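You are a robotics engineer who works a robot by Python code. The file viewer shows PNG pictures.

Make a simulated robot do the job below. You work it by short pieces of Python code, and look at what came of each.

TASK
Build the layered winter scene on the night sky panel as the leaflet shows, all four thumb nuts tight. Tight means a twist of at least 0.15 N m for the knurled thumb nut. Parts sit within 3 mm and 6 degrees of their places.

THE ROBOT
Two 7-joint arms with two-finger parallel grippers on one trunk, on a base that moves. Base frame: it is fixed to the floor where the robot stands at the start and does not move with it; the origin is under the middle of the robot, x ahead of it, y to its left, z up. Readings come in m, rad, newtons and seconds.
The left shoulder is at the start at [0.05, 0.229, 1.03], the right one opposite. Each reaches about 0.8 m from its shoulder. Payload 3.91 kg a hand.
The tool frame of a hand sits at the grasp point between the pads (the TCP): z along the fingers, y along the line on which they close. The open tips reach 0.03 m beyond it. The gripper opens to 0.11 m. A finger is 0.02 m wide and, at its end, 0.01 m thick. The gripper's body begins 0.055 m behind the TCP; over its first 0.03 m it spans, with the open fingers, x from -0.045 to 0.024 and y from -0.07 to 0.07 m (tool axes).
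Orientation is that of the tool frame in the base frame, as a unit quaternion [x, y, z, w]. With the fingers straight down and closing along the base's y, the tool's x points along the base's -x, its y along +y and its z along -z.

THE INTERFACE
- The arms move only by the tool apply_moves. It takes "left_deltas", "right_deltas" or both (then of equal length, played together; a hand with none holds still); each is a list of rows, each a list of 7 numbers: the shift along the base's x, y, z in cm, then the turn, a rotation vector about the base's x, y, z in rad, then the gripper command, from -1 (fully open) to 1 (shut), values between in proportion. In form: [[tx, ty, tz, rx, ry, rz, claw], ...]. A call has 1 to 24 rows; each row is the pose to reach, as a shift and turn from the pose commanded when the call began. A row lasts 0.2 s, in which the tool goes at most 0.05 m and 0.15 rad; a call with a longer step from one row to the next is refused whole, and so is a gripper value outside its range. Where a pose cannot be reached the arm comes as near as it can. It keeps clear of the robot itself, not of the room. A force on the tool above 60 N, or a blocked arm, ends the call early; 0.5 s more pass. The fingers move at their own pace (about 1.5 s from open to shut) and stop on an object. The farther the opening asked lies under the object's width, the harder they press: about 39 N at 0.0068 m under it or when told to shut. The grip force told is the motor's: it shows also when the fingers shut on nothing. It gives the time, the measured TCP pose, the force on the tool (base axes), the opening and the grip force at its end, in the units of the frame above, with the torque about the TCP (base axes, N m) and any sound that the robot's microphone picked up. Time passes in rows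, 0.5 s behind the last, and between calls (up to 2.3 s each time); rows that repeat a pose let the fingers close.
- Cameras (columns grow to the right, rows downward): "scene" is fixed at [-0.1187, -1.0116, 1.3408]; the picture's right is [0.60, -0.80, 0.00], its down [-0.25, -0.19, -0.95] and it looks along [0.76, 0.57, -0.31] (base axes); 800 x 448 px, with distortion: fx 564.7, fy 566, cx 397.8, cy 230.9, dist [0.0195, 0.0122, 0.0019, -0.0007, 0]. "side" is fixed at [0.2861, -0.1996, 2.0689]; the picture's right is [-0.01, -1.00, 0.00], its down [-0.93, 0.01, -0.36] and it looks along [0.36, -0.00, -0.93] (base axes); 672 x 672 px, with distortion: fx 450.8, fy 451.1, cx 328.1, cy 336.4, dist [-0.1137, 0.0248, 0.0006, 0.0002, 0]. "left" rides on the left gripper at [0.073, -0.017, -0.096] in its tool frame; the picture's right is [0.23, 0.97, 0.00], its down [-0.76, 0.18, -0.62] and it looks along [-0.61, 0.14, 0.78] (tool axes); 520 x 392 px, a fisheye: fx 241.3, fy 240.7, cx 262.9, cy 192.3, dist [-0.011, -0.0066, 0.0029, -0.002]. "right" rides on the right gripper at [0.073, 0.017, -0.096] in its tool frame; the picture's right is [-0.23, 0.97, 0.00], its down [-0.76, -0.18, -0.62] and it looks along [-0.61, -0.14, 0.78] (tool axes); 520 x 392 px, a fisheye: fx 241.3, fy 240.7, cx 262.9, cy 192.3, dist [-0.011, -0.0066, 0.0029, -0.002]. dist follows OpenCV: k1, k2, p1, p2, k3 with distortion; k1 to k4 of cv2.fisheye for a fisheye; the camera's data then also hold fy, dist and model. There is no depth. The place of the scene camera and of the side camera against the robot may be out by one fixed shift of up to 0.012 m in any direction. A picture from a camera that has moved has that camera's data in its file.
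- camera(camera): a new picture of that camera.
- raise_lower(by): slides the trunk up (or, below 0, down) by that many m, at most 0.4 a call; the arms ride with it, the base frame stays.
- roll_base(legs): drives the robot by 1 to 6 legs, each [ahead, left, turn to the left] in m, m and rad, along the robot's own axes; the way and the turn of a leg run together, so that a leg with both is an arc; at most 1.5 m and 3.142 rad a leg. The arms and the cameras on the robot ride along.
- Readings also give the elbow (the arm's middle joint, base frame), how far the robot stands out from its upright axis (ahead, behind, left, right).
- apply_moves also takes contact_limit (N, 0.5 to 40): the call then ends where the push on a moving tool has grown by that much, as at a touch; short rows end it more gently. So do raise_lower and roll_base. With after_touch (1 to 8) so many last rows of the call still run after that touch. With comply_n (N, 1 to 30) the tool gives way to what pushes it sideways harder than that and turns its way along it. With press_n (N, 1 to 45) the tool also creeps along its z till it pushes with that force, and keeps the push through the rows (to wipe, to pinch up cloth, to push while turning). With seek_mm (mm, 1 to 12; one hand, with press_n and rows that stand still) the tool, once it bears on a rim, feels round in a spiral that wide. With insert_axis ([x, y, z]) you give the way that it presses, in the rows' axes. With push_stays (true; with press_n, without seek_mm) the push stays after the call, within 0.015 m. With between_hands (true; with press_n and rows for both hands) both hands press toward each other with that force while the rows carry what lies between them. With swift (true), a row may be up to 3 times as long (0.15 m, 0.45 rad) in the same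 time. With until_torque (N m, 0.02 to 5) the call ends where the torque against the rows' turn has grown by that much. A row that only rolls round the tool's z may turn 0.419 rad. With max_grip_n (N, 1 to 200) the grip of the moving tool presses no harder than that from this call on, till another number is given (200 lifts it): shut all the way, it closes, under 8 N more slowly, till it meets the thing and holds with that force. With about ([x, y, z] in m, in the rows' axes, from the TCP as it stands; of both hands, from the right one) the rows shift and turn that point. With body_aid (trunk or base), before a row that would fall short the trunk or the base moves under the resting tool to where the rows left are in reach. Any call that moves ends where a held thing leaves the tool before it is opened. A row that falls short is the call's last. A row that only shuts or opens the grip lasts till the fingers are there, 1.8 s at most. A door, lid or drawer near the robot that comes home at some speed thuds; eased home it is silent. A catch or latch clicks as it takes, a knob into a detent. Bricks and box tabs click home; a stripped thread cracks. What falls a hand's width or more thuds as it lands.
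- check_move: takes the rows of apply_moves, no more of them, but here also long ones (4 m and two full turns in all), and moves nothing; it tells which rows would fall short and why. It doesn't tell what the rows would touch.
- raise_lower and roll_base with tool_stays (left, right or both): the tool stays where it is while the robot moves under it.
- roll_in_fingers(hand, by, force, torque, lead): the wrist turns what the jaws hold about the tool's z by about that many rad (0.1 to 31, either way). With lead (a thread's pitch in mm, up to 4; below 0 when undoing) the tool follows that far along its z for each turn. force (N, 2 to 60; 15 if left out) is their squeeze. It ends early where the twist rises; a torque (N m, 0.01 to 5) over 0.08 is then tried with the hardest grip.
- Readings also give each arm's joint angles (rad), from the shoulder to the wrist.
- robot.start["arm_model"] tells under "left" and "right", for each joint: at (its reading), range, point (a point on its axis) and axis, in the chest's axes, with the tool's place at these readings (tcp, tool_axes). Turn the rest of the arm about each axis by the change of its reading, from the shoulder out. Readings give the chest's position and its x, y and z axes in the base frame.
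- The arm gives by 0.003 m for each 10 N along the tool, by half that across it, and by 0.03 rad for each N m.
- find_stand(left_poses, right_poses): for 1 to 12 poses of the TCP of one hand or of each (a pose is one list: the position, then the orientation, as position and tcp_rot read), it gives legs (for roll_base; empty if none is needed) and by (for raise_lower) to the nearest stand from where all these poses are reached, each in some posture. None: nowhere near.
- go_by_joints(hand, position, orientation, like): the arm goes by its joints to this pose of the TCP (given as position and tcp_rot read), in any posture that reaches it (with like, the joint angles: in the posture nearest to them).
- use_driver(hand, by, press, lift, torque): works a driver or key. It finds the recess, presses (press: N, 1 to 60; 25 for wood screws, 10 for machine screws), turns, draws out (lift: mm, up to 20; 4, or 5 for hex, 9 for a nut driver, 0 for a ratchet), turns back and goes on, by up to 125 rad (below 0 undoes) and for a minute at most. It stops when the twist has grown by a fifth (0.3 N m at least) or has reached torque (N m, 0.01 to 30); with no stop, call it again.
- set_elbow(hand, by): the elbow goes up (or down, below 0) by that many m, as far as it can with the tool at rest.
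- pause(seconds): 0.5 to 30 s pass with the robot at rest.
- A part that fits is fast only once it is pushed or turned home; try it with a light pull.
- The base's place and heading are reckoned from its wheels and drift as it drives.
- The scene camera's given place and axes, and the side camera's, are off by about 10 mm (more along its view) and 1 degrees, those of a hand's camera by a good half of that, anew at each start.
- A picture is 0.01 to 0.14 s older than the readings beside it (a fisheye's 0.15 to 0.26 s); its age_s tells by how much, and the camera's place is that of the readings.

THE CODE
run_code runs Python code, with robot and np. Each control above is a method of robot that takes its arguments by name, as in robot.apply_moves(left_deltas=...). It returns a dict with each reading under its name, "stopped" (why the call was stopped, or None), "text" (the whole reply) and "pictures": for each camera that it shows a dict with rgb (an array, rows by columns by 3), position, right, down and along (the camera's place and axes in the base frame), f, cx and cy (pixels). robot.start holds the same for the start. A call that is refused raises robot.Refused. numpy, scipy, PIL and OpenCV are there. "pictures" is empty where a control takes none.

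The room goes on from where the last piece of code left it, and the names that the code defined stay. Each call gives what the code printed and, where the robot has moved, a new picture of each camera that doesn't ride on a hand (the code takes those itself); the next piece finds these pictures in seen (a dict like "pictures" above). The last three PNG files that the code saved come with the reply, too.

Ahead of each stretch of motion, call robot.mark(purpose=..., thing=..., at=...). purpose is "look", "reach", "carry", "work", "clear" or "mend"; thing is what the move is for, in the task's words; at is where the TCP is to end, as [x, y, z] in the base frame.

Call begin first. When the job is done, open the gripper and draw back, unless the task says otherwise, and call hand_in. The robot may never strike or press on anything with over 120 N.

Request:
begin()

```text
The code runs in /workdir/runs/start0.
time_s: 0.0
left_position: [0.5138, 0.3002, 1.0566]
left_tcp_rot: [-0.001, 1.0, 0.0, 0.0]
left_contact_force: [0.3, 1.1, 0.0]
left_wrist_torque: [0.0, 0.01, 0.01]
left_opening: 0.11
left_finger_force: 0.0
left_joint angles: [1.927, 0.75, -1.433, 1.257, -1.428, 2.011, -2.585]
left_elbow: [0.2718, 0.4252, 1.1148]
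right_position: [0.3288, -0.1294, 1.1429]
right_tcp_rot: [0.001, 1.0, 0.001, 0.001]
right_contact_force: [-0.1, -0.3, -0.5]
right_wrist_torque: [0.0, 0.02, -0.02]
right_opening: 0.1101
right_finger_force: 0.1
right_joint angles: [2.206, 0.597, -1.323, 1.747, -0.883, 2.011, -1.761]
right_elbow: [0.259, -0.3877, 1.1913]
trunk travel left (down, up): [-0.25, 0.253]
robot x, y, heading: [0.0015, 0.0011, -0.001]
stands out: [0.561, 0.295, 0.49, 0.453]
chest position: [-0.0008, 0.0016, 1.0297]
chest axes: [[1.0, 0.0, 0.0], [0.0, 1.0, 0.0], [0.0, 0.0, 1.0]]
at 0 s; pictures: scene, side
```

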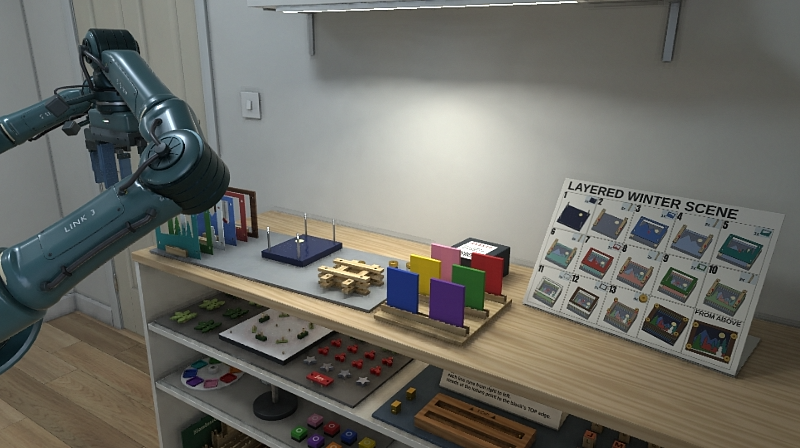

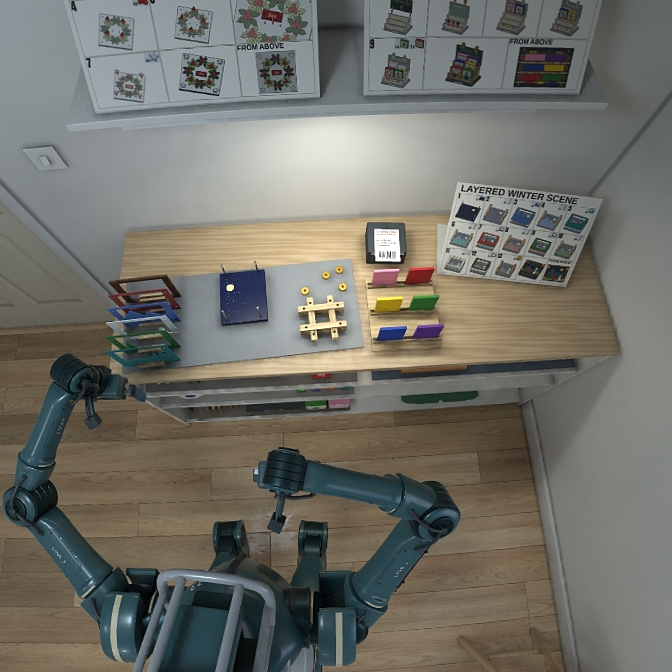

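```python
from PIL import Image
import cv2, json
print(robot.start.keys())
P=robot.start['pictures']
for k,v in P.items():
    print(k,{a:(b if a!='rgb' else b.shape) for a,b in v.items()})
def crop(rgb,box,s,name):
    im=Image.fromarray(rgb).crop(box); im=im.resize((int(im.width*s),int(im.height*s)),Image.LANCZOS); im.save(name)
crop(P['scene']['rgb'],(515,165,800,385),5,'a.png')
crop(P['side']['rgb'],(90,230,460,390),4,'b.png')
crop(P['scene']['rgb'],(130,160,520,350),4,'c.png')
print(robot.start['arm_model'])
print(robot.start['text'])
```

```text
dict_keys(['stopped', 'text', 'time_s', 'left_position', 'left_tcp_rot', 'left_contact_force', 'left_wrist_torque', 'left_opening', 'left_finger_force', 'left_joint angles', 'left_elbow', 'right_position', 'right_tcp_rot', 'right_contact_force', 'right_wrist_torque', 'right_opening', 'right_finger_force', 'right_joint angles', 'right_elbow', 'trunk travel left (down, up)', 'robot x, y, heading', 'stands out', 'chest position', 'chest axes', 'pictures', 'arm_model'])
scene {'position': array([-0.1187, -1.0116,  1.3408]), 'right': array([ 0.6016, -0.7988,  0.    ]), 'down': array([-0.2469, -0.1859, -0.951 ]), 'along': array([ 0.7597,  0.5721, -0.309 ]), 'f': 564.7, 'cx': 397.8, 'cy': 230.9, 'fy': 566.0, 'dist': array([ 0.0195,  0.0122,  0.0019, -0.0007,  0.    ]), 'model': 'radial', 'age_s': 0.073, 'rgb': (448, 800, 3)}
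right {'position': array([ 0.2559, -0.1115,  1.2379]), 'right': array([2.281e-01, 9.736e-01, 9.000e-04]), 'down': array([ 0.7615, -0.179 ,  0.623 ]), 'along': array([ 0.6067, -0.1414, -0.7822]), 'f': 241.3, 'cx': 262.9, 'cy': 192.3, 'fy': 240.7, 'dist': array([-0.011 , -0.0066,  0.0029, -0.002 ]), 'model': 'fisheye', 'age_s': 0.241, 'rgb': (392, 520, 3)}
left {'position': array([0.444 , 0.284 , 1.1523]), 'right': array([-2.294e-01,  9.733e-01, -9.000e-04]), 'down': array([0.7607, 0.1798, 0.6236]), 'along': array([ 0.6072,  0.1424, -0.7818]), 'f': 241.3, 'cx': 262.9, 'cy': 192.3, 'fy': 240.7, 'dist': array([-0.011 , -0.0066,  0.0029, -0.002 ]), 'model': 'fisheye', 'age_s': 0.231, 'rgb': (392, 520, 3)}
side {'position': array([ 0.2861, -0.1996,  2.0689]), 'right': array([-0.0095, -1.    ,  0.    ]), 'down': array([-0.9337,  0.0089, -0.3579]), 'along': array([ 0.3579, -0.0034, -0.9338]), 'f': 450.8, 'cx': 328.1, 'cy': 336.4, 'fy': 451.1, 'dist': array([-0.1137,  0.0248,  0.0006,  0.0002,  0.    ]), 'model': 'radial', 'age_s': 0.09, 'rgb': (672, 672, 3)}
{'left': {'at': [1.92597, 0.75119, -1.43222, 1.25646, -1.42785, 2.00992, -2.58483], 'range': [[-1.15192, 2.96706], [-0.40143, 2.56563], [-2.56563, 2.56563], [0.03491, 2.51327], [-2.86234, 2.86234], [-2.00713, 2.00713], [-3.00197, 3.00197]], 'point': [[0.05, 0.1646, 0.0], [0.05, 0.229, 0.0], [0.1137, 0.2925, 0.0236], [0.2741, 0.4261, 0.0861], [0.3574, 0.3977, 0.1295], [0.5142, 0.3003, 0.2162], [0.5142, 0.3003, 0.1612]], 'axis': [[0.0, -1.0, 0.0], [-0.3478, 0.0, 0.9376], [-0.6853, -0.6825, -0.2542], [0.4328, -0.1009, -0.8958], [-0.7689, 0.4774, -0.4253], [0.5274, 0.8496, 0.0001], [-0.0002, 0.0, 1.0]], 'slides': [False, False, False, False, False, False, False], 'tcp': [0.5143, 0.3003, 0.0262], 'tool_axes': [[-1.0, -0.0011, -0.0002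], [-0.0011, 1.0, 0.0], [0.0002, 0.0, -1.0]]}, 'right': {'at': [2.20575, 0.59708, -1.32244, 1.74725, -0.88279, 2.00992, -1.76121], 'range': [[-1.15192, 2.96706], [-0.40143, 2.56563], [-2.56563, 2.56563], [0.03491, 2.51327], [-2.86234, 2.86234], [-2.00713, 2.00713], [-3.00197, 3.00197]], 'point': [[0.05, -0.1646, 0.0], [0.05, -0.229, 0.0], [0.1119, -0.2813, 0.0456], [0.2623, -0.3873, 0.1625], [0.2929, -0.3103, 0.2149], [0.3279, -0.1292, 0.302], [0.3279, -0.1291, 0.247]], 'axis': [[0.0, -1.0, 0.0], [0.5931, 0.0, -0.8051], [0.6658, -0.5623, 0.4905], [-0.6861, -0.2032, 0.6985], [0.1717, 0.8878, 0.4269], [-0.9818, 0.1899, -0.0001], [0.0004, 0.0018, -1.0]], 'slides': [False, False, False, False, False, False, False], 'tcp': [0.328, -0.1288, 0.112], 'tool_axes': [[-1.0, 0.0006, -0.0004], [0.0006, 1.0, 0.0018], [0.0004, 0.0018, -1.0]]}}
time_s: 0.0
left_position: [0.5138, 0.3002, 1.0566]
left_tcp_rot: [-0.001, 1.0, 0.0, 0.0]
left_contact_force: [0.3, 1.1, 0.0]
left_wrist_torque: [0.0, 0.01, 0.01]
left_opening: 0.11
left_finger_force: 0.0
left_joint angles: [1.927, 0.75, -1.433, 1.257, -1.428, 2.011, -2.585]
left_elbow: [0.2718, 0.4252, 1.1148]
right_position: [0.3288, -0.1294, 1.1429]
right_tcp_rot: [0.001, 1.0, 0.001, 0.001]
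right_contact_force: [-0.1, -0.3, -0.5]
right_wrist_torque: [0.0, 0.02, -0.02]
right_opening: 0.1101
right_finger_force: 0.1
right_joint angles: [2.206, 0.597, -1.323, 1.747, -0.883, 2.011, -1.761]
right_elbow: [0.259, -0.3877, 1.1913]
trunk travel left (down, up): [-0.25, 0.253]
robot x, y, heading: [0.0015, 0.0011, -0.001]
stands out: [0.561, 0.295, 0.49, 0.453]
chest position: [-0.0008, 0.0016, 1.0297]
chest axes: [[1.0, 0.0, 0.0], [0.0, 1.0, 0.0], [0.0, 0.0, 1.0]]
at 0 s; pictures: a.png, b.png, c.png
```

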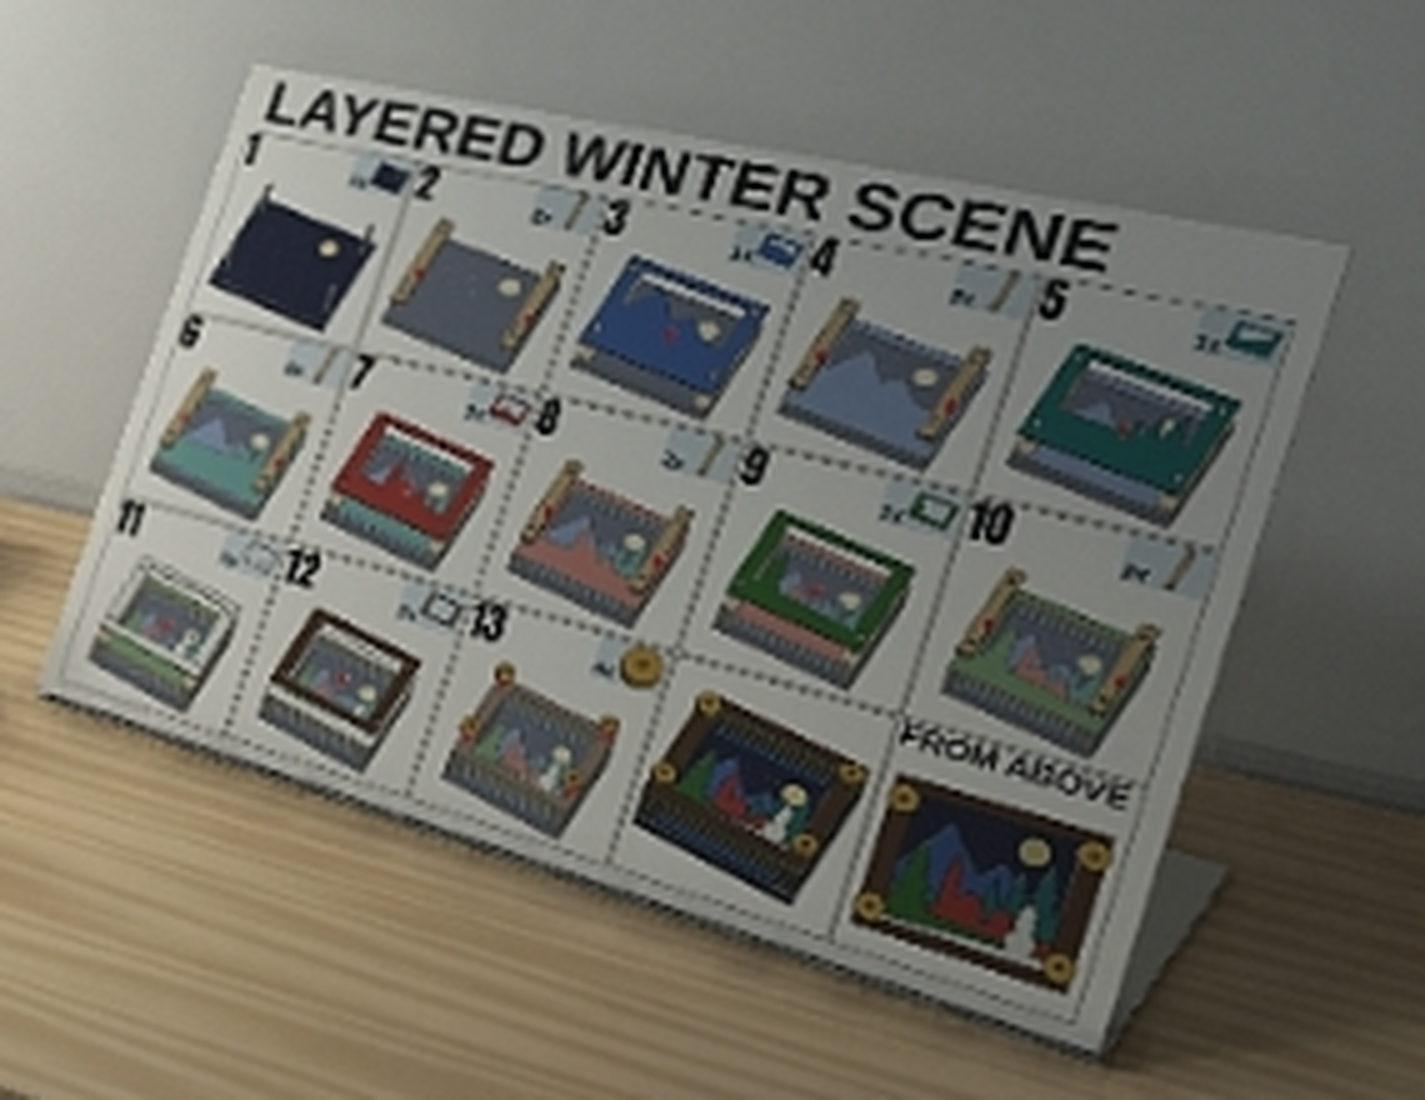

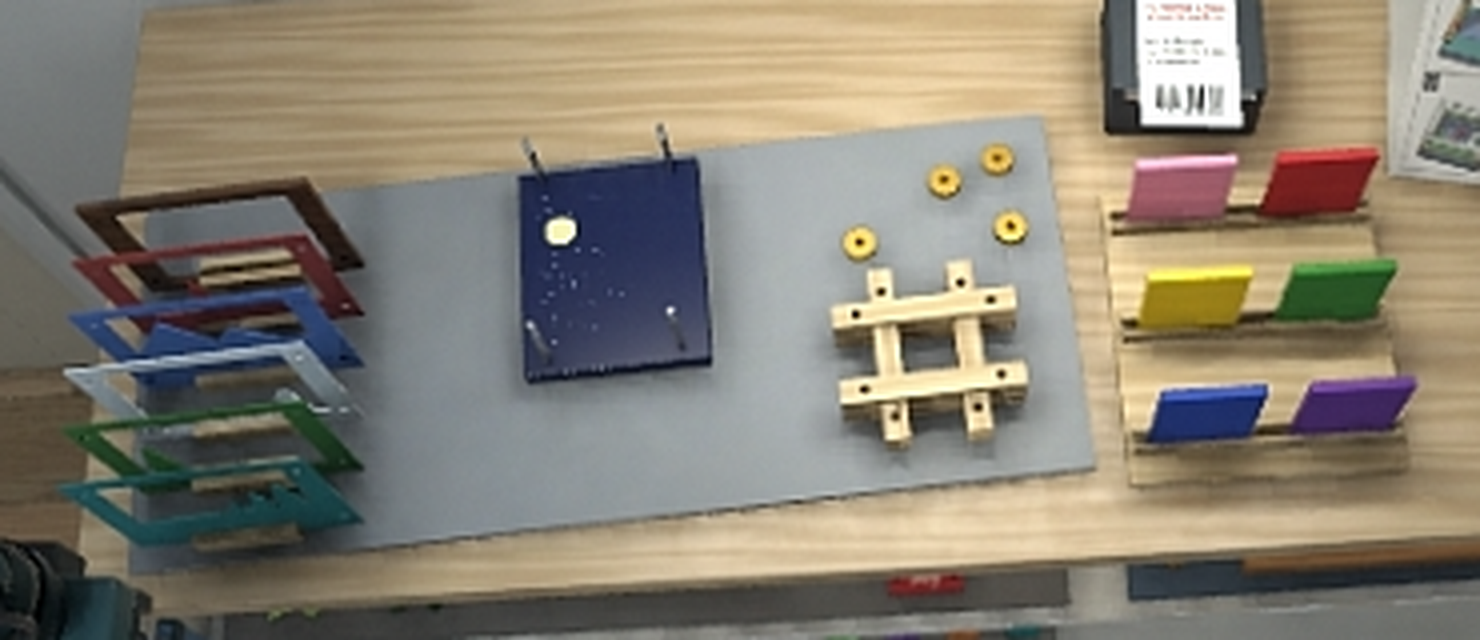

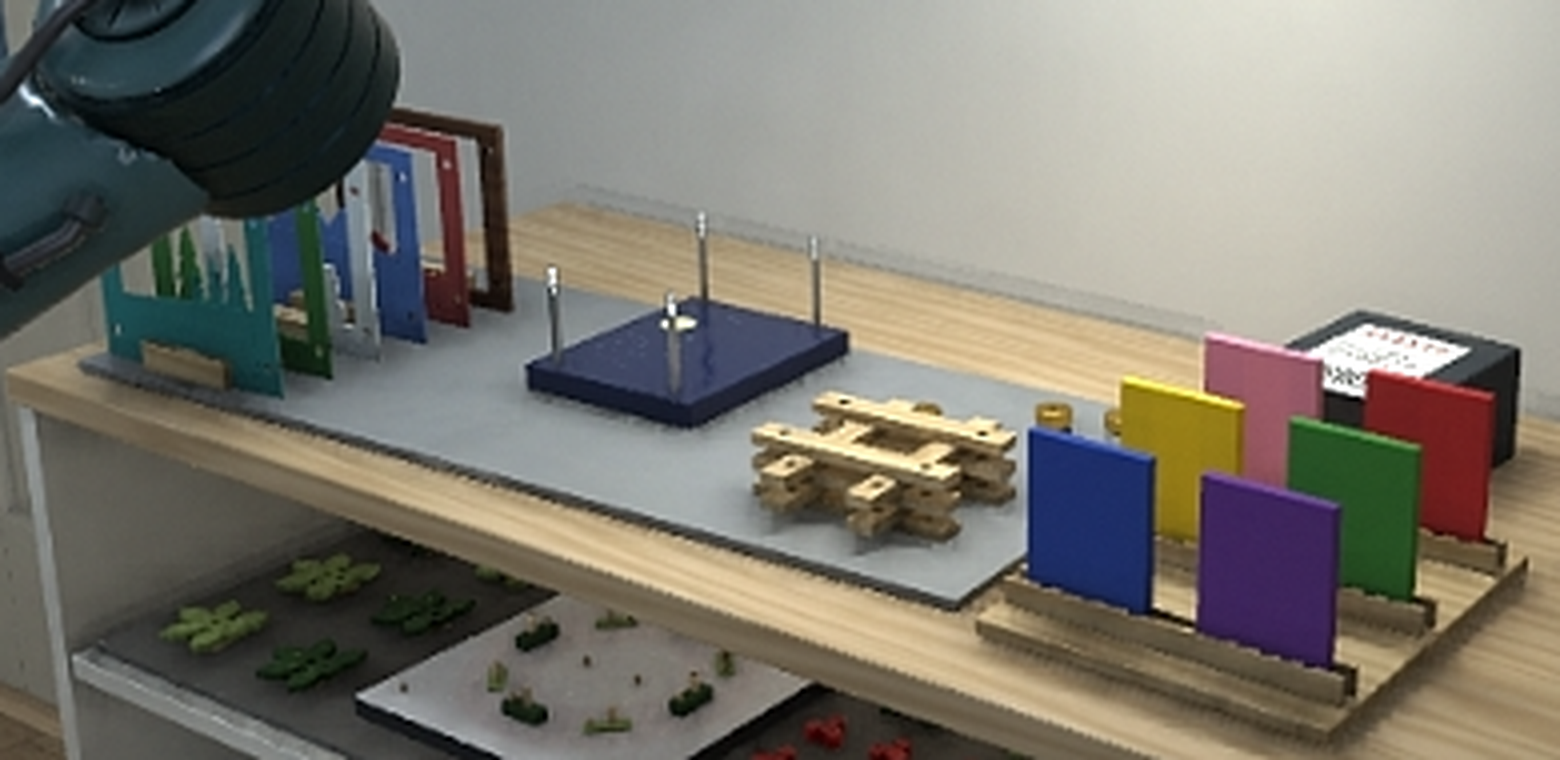

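```python
import time,datetime
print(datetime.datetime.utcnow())
def cam(c):
    r=robot.camera(camera=c); return r['pictures'][c]
def camavg(c,n=6):
    ps=[cam(c) for i in range(n)]
    p=dict(ps[-1]); p['rgb']=np.clip(np.mean([q['rgb'].astype(float) for q in ps],0)+.5,0,255).astype(np.uint8); return p
S0=camavg('scene',6); D0=camavg('side',6)
L0=camavg('left',3); R0=camavg('right',3)
crop(L0['rgb'],(0,0,520,392),2.5,'a.png')
crop(R0['rgb'],(0,0,520,392),2.5,'b.png')
crop(D0['rgb'],(435,175,610,295),8,'c.png')
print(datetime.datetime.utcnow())
```

```text
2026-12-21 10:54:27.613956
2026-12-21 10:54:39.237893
at 0 s; pictures: a.png, b.png, c.png
```

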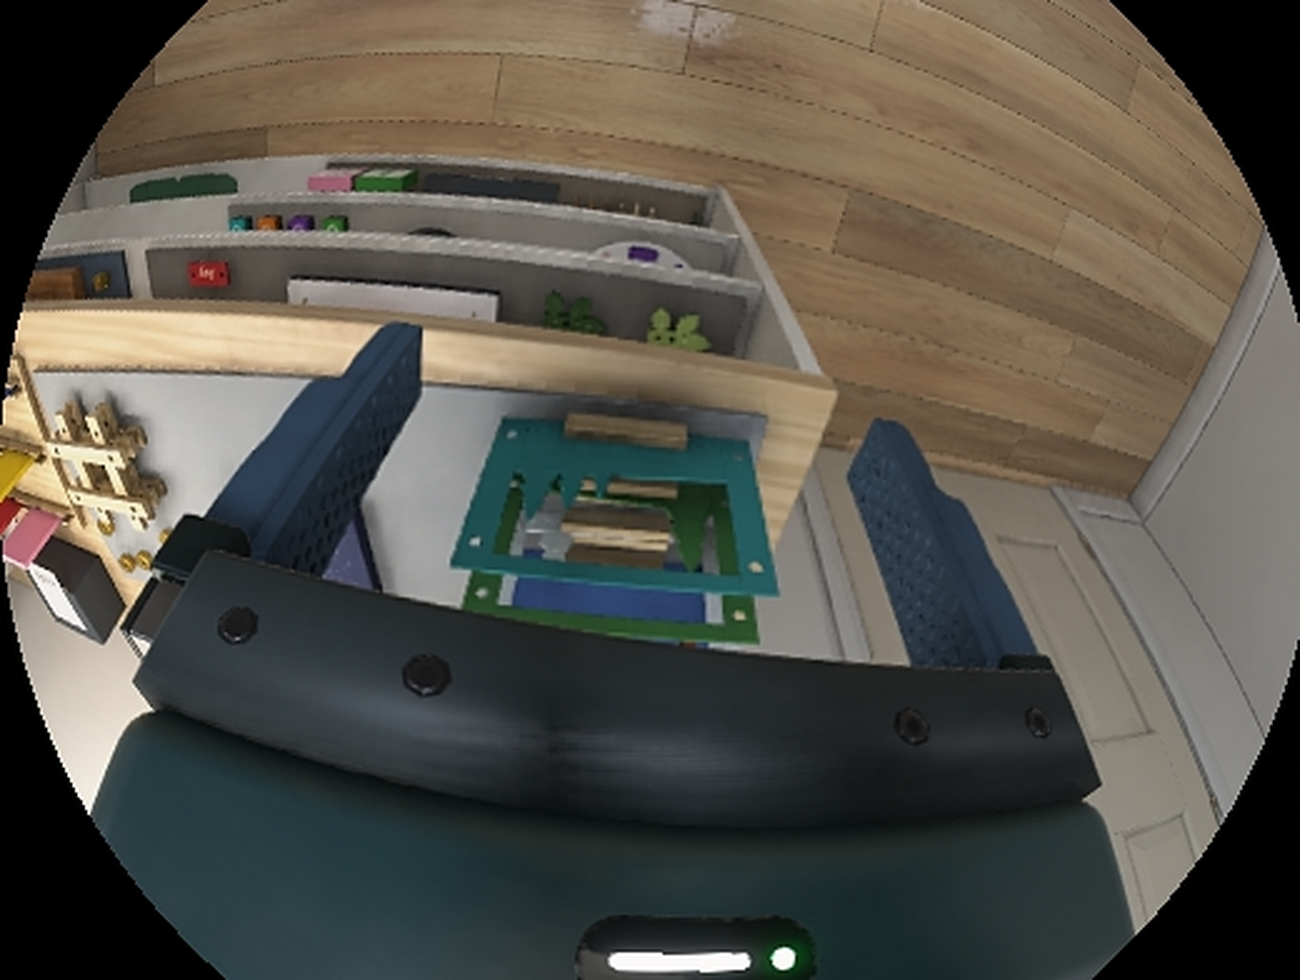

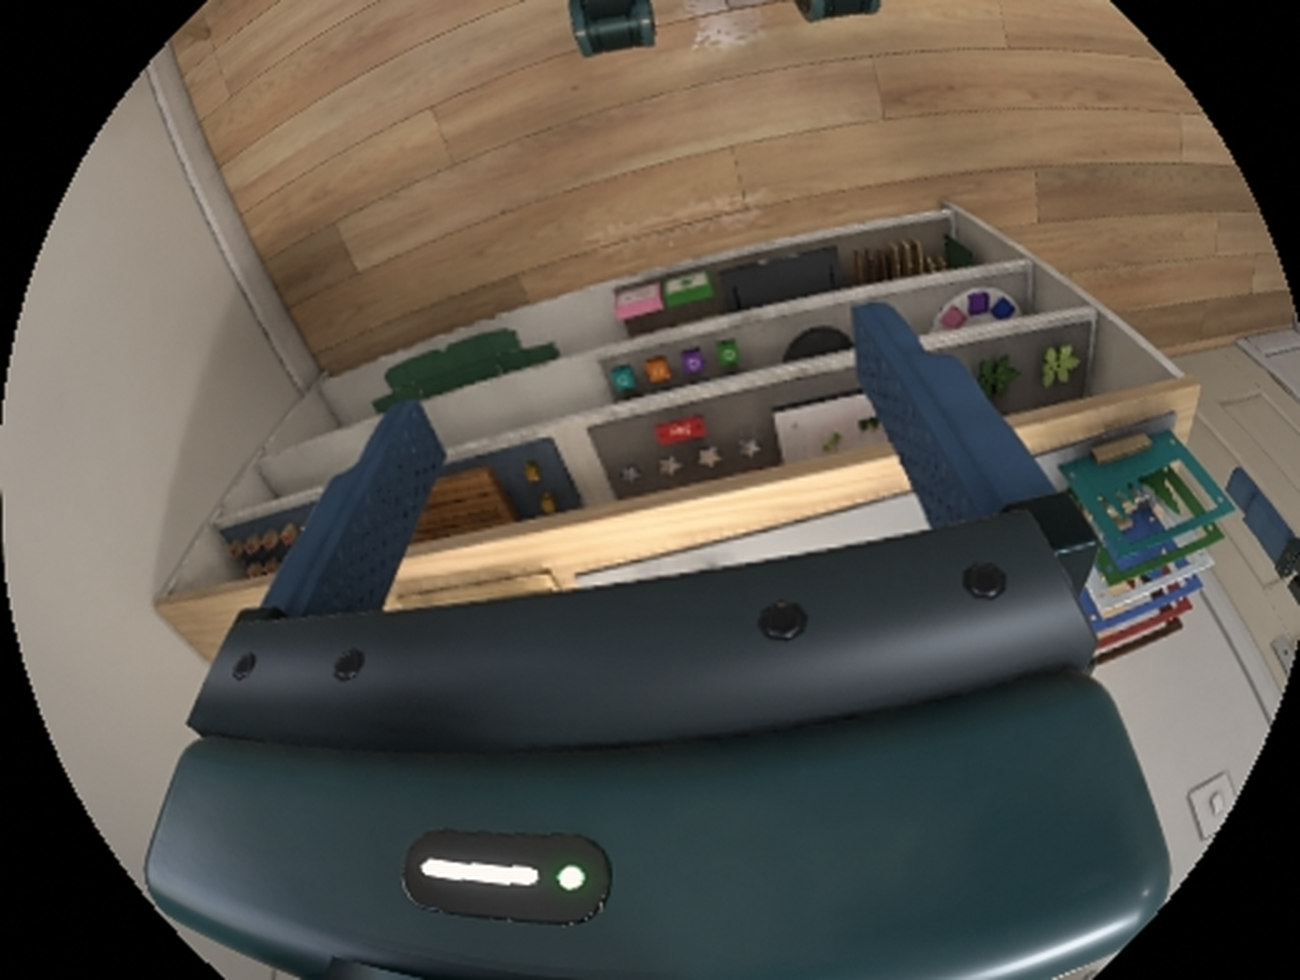

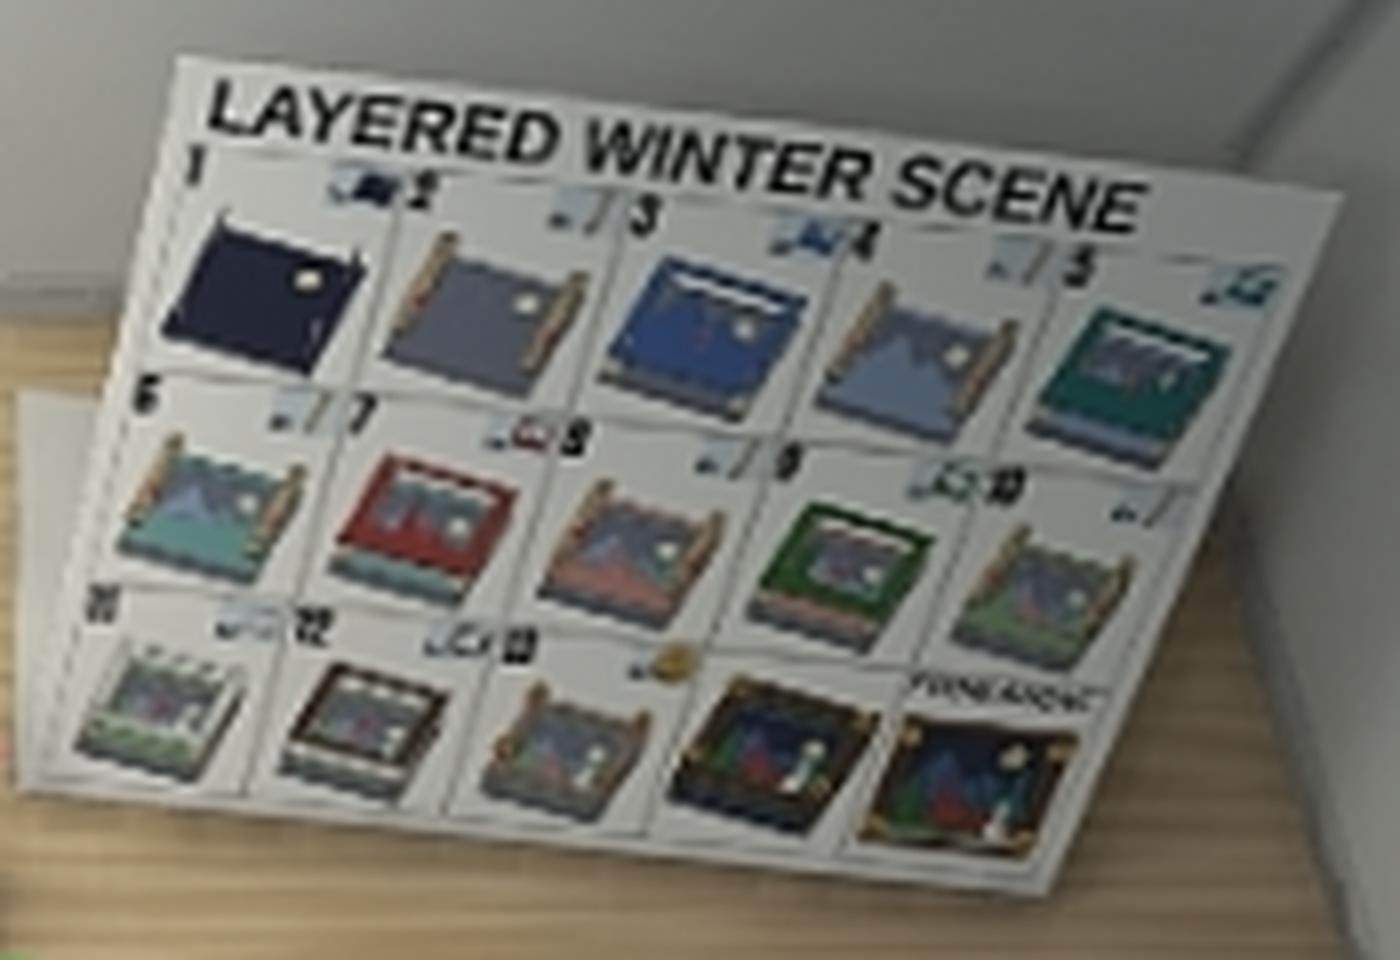

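```python
from PIL import ImageDraw
from scipy.spatial.transform import Rotation as Rot
from scipy.optimize import least_squares
np.set_printoptions(precision=4,suppress=True,linewidth=150)
def Kof(p): return np.array([[p['f'],0,p['cx']],[0,p['fy'],p['cy']],[0,0,1.]])
def Rof(p):
    M=np.array([p['right'],p['down'],p['along']]).T
    u,s,vt=np.linalg.svd(M); return u@vt
def proj(p,X):
    X=np.atleast_2d(np.array(X,float)); c=(X-p['position'])@Rof(p)
    d=p['dist']
    if p['model']=='fisheye':
        r=np.hypot(c[:,0],c[:,1]); th=np.arctan2(r,c[:,2]); td=th*(1+d[0]*th**2+d[1]*th**4+d[2]*th**6+d[3]*th**8)
        s=td/np.maximum(r,1e-12); x=c[:,0]*s; y=c[:,1]*s
    else:
        a=c[:,0]/c[:,2]; b=c[:,1]/c[:,2]; r2=a*a+b*b; k=1+d[0]*r2+d[1]*r2**2+d[4]*r2**3
        x=a*k+2*d[2]*a*b+d[3]*(r2+2*a*a); y=b*k+d[2]*(r2+2*b*b)+2*d[3]*a*b
    return np.stack([p['f']*x+p['cx'],p['fy']*y+p['cy']],1)
def ray(p,uv):
    uv=np.atleast_2d(np.array(uv,float)); d=p['dist']
    if p['model']=='fisheye':
        x=(uv[:,0]-p['cx'])/p['f']; y=(uv[:,1]-p['cy'])/p['fy']; td=np.hypot(x,y); th=td.copy()
        for i in range(20): th=td/(1+d[0]*th**2+d[1]*th**4+d[2]*th**6+d[3]*th**8)
        s=np.sin(th)/np.maximum(td,1e-12); c=np.stack([x*s,y*s,np.cos(th)],1)
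    else:
        q=cv2.undistortPointsIter(uv.reshape(-1,1,2),Kof(p),np.array(d,float),None,None,(3,50,1e-9)).reshape(-1,2)
        c=np.c_[q,np.ones(len(q))]; c/=np.linalg.norm(c,axis=1)[:,None]
    return c@Rof(p).T
def onz(p,uv,z):
    r=ray(p,uv); t=(z-p['position'][2])/r[:,2]; return p['position']+r*t[:,None]
def tri(obs):
    A=np.zeros((3,3)); b=np.zeros(3)
    for p,uv in obs:
        r=ray(p,uv)[0]; M=np.eye(3)-np.outer(r,r); A+=M; b+=M@p['position']
    X=np.linalg.solve(A,b); return X,[ (proj(p,X)[0]-np.array(uv)).round(1) for p,uv in obs]
def zoom(p,box,s,name,pts=None,lines=None,step=10,gamma=1.0):
    rgb=p['rgb'] if isinstance(p,dict) else p
    if gamma!=1: rgb=(255*(rgb/255.)**gamma).astype(np.uint8)
    box=tuple(int(b) for b in box)
    im=Image.fromarray(rgb).crop(box); im=im.resize((int(im.width*s),int(im.height*s)),Image.BICUBIC); d=ImageDraw.Draw(im)
    f=lambda u,v:((u+.5-box[0])*s,(v+.5-box[1])*s)
    if step:
        for u in range((box[0]//step+1)*step,box[2],step):
            x,_=f(u,0); d.line([(x,0),(x,8)],fill=(255,0,0)); d.text((x+2,8),str(u),fill=(255,0,0))
        for v in range((box[1]//step+1)*step,box[3],step):
            _,y=f(0,v); d.line([(0,y),(8,y)],fill=(255,0,0)); d.text((10,y-5),str(v),fill=(255,0,0))
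    if pts is not None:
        for u,v in pts:
            x,y=f(u,v); d.line([(x-5,y),(x+5,y)],fill=(255,0,255)); d.line([(x,y-5),(x,y+5)],fill=(255,0,255))
    if lines is not None:
        for l in lines: d.line([f(*q) for q in l],fill=(255,0,255))
    if name: im.save(name)
    return im
def Z(box,s):
    return lambda x,y:(x/s+box[0]-.5,y/s+box[1]-.5)
zoom(D0,(200,250,360,360),9,'a.png')
zoom(S0,(250,200,410,310),9,'b.png')
zoom(D0,(95,265,205,385),9,'c.png')
```

```text
at 0 s; pictures: a.png, b.png, c.png
```

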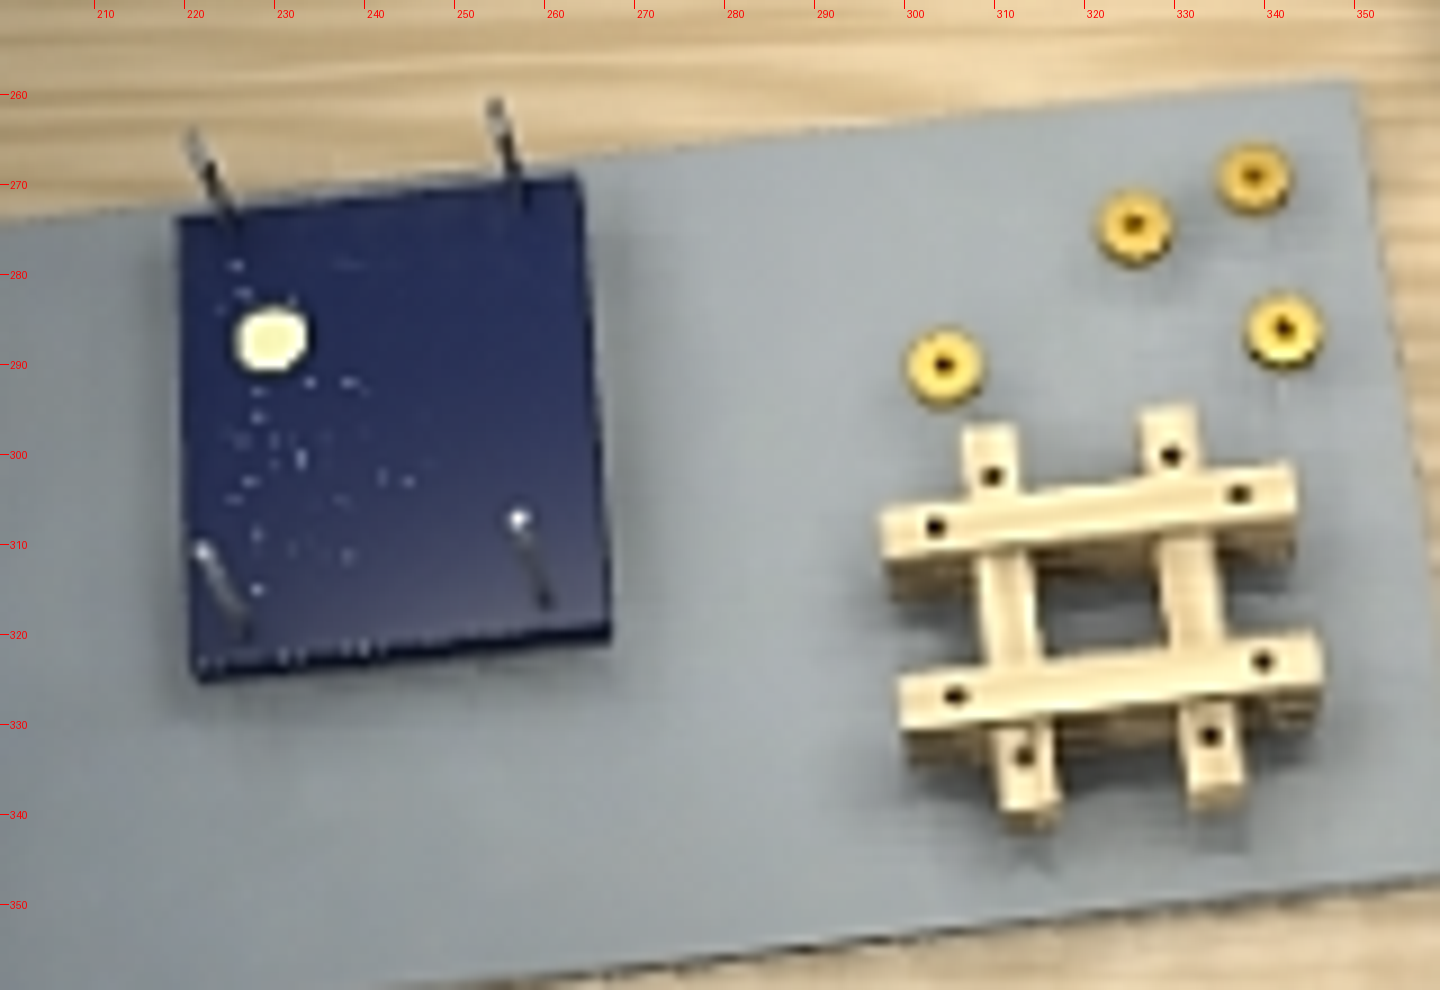

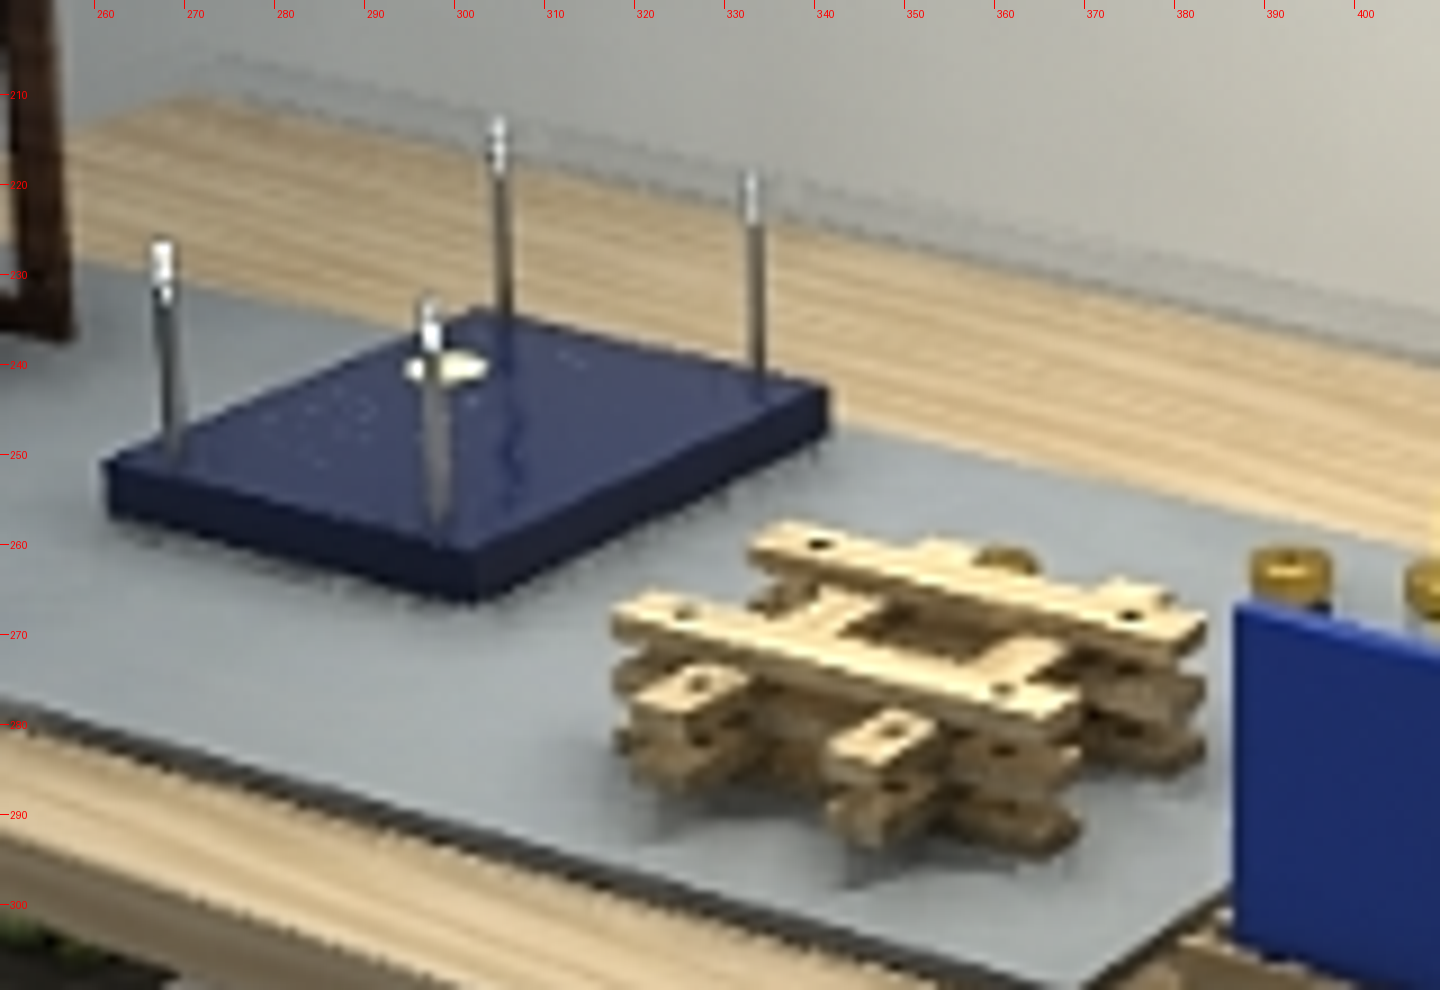

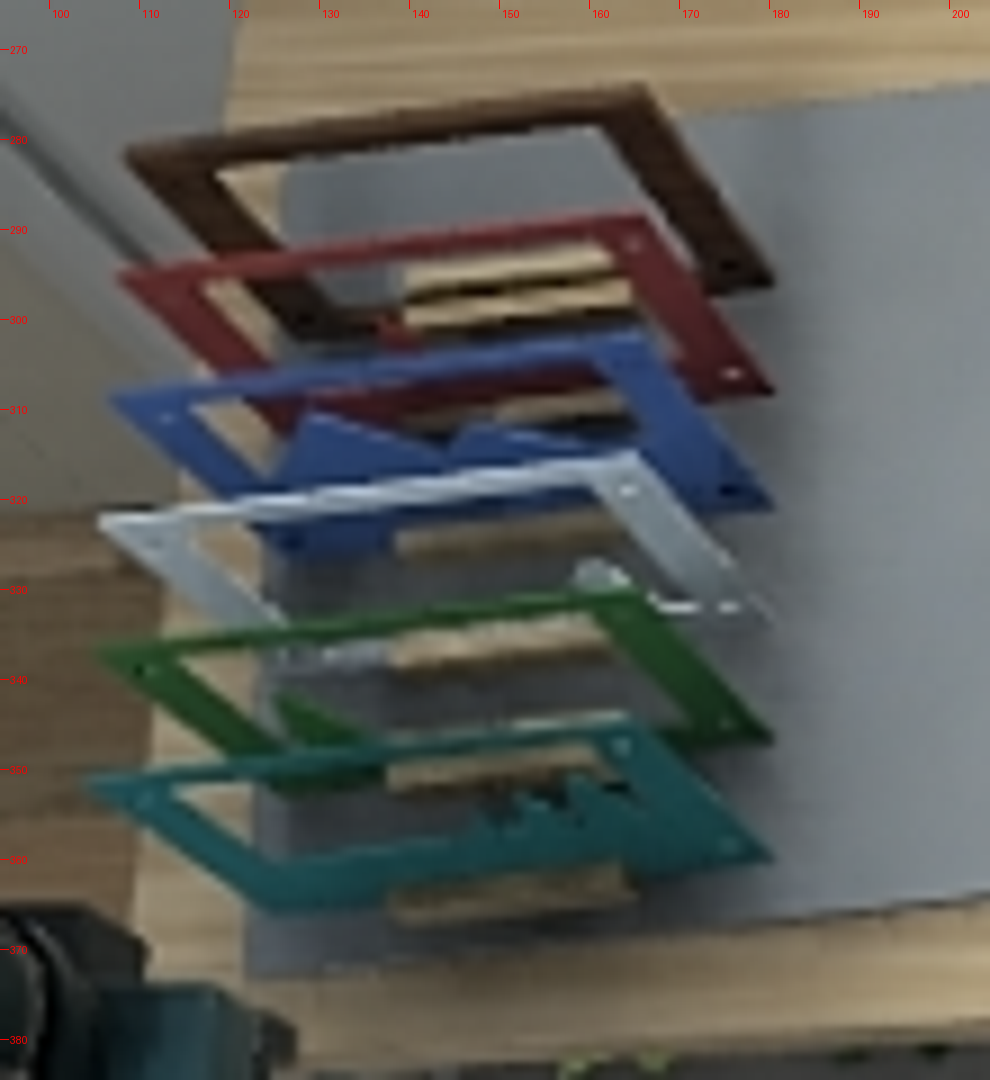

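```python
zd=Z((200,250),9); zs=Z((250,200),9)
pairs={
'pan_NL':((193,665),(103,460)),'pan_NR':((610,622),(478,550)),'pan_FR':((580,175),(830,388)),'pan_FL':((177,217),(480,307)),
'pan_NRb':((610,645),(478,605)),
'postNL':((203,550),(162,242)),'postNR':((519,517),(428,298)),'postFR':((494,103),(750,173)),'postFL':((192,135),(498,117)),
'postNLb':((245,635),(173,457)),'postNRb':((548,605),(440,522)),
'h_NL':((955,695),(684,612)),'h_NR':((1263,661),(1002,690)),'h_FL':((935,526),(820,544)),'h_FR':((1239,493),(1130,615)),
'h2_L':((1023,755),(700,683)),'h2_R':((1211,735),(895,731)),'nut':((1134,223),(1290,556)),'moon':((271,340),(447,368))}
T={}
for k,(a,b) in pairs.items():
    X,e=tri([(D0,zd(*a)),(S0,zs(*b))]); T[k]=X; print(k,X,e)
zoom(S0,(140,170,280,280),9,'a.png')
zoom(L0,(170,150,330,270),8,'b.png')
zoom(R0,(410,160,520,280),8,'c.png')
```

```text
pan_NL [0.7974 0.1215 0.8297] [array([-1.8,  2.6]), array([ 3.6, -1.1])]
pan_NR [ 0.813  -0.0176  0.8285] [array([-1.6,  2.3]), array([ 3.2, -1.1])]
pan_FR [0.9823 0.0014 0.8266] [array([-2. ,  2.6]), array([ 3.4, -1.3])]
pan_FL [0.9677 0.1411 0.8285] [array([-1.7,  2.4]), array([ 3., -1.])]
pan_NRb [ 0.8126 -0.0159  0.8114] [array([-1.5,  2.1]), array([ 2.9, -1. ])]
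postNL [0.8095 0.1038 0.897 ] [array([-1.7,  2.5]), array([ 3.3, -1. ])]
postNR [0.8195 0.0033 0.8975] [array([-1.8,  2.5]), array([ 3.4, -1.1])]
postFR [0.9709 0.0207 0.8953] [array([-2.1,  2.8]), array([ 3.5, -1.4])]
postFL [0.96   0.12   0.8977] [array([-1.8,  2.5]), array([ 3.1, -1.1])]
postNLb [0.8081 0.1041 0.8311] [array([-1.7,  2.4]), array([ 3.3, -1. ])]
postNRb [0.8184 0.0031 0.8306] [array([-1.6,  2.3]), array([ 3.2, -1.1])]
h_NL [ 0.777  -0.1335  0.8492] [array([-1.8,  2.4]), array([ 3.5, -1.3])]
h_NR [ 0.7883 -0.2333  0.8485] [array([-1.8,  2.4]), array([ 3.6, -1.4])]
h_FL [ 0.8377 -0.1262  0.8481] [array([-1.8,  2.4]), array([ 3.4, -1.3])]
h_FR [ 0.8485 -0.2263  0.8482] [array([-1.9,  2.4]), array([ 3.5, -1.5])]
h2_L [ 0.7595 -0.1554  0.8403] [array([-1.7,  2.3]), array([ 3.5, -1.3])]
h2_R [ 0.7661 -0.2165  0.8404] [array([-1.7,  2.3]), array([ 3.5, -1.3])]
nut [ 0.964  -0.1916  0.8217] [array([-2. ,  2.5]), array([ 3.5, -1.5])]
moon [0.9186 0.1043 0.8288] [array([-1.8,  2.5]), array([ 3.3, -1.1])]
at 0 s; pictures: a.png, b.png, c.png
```

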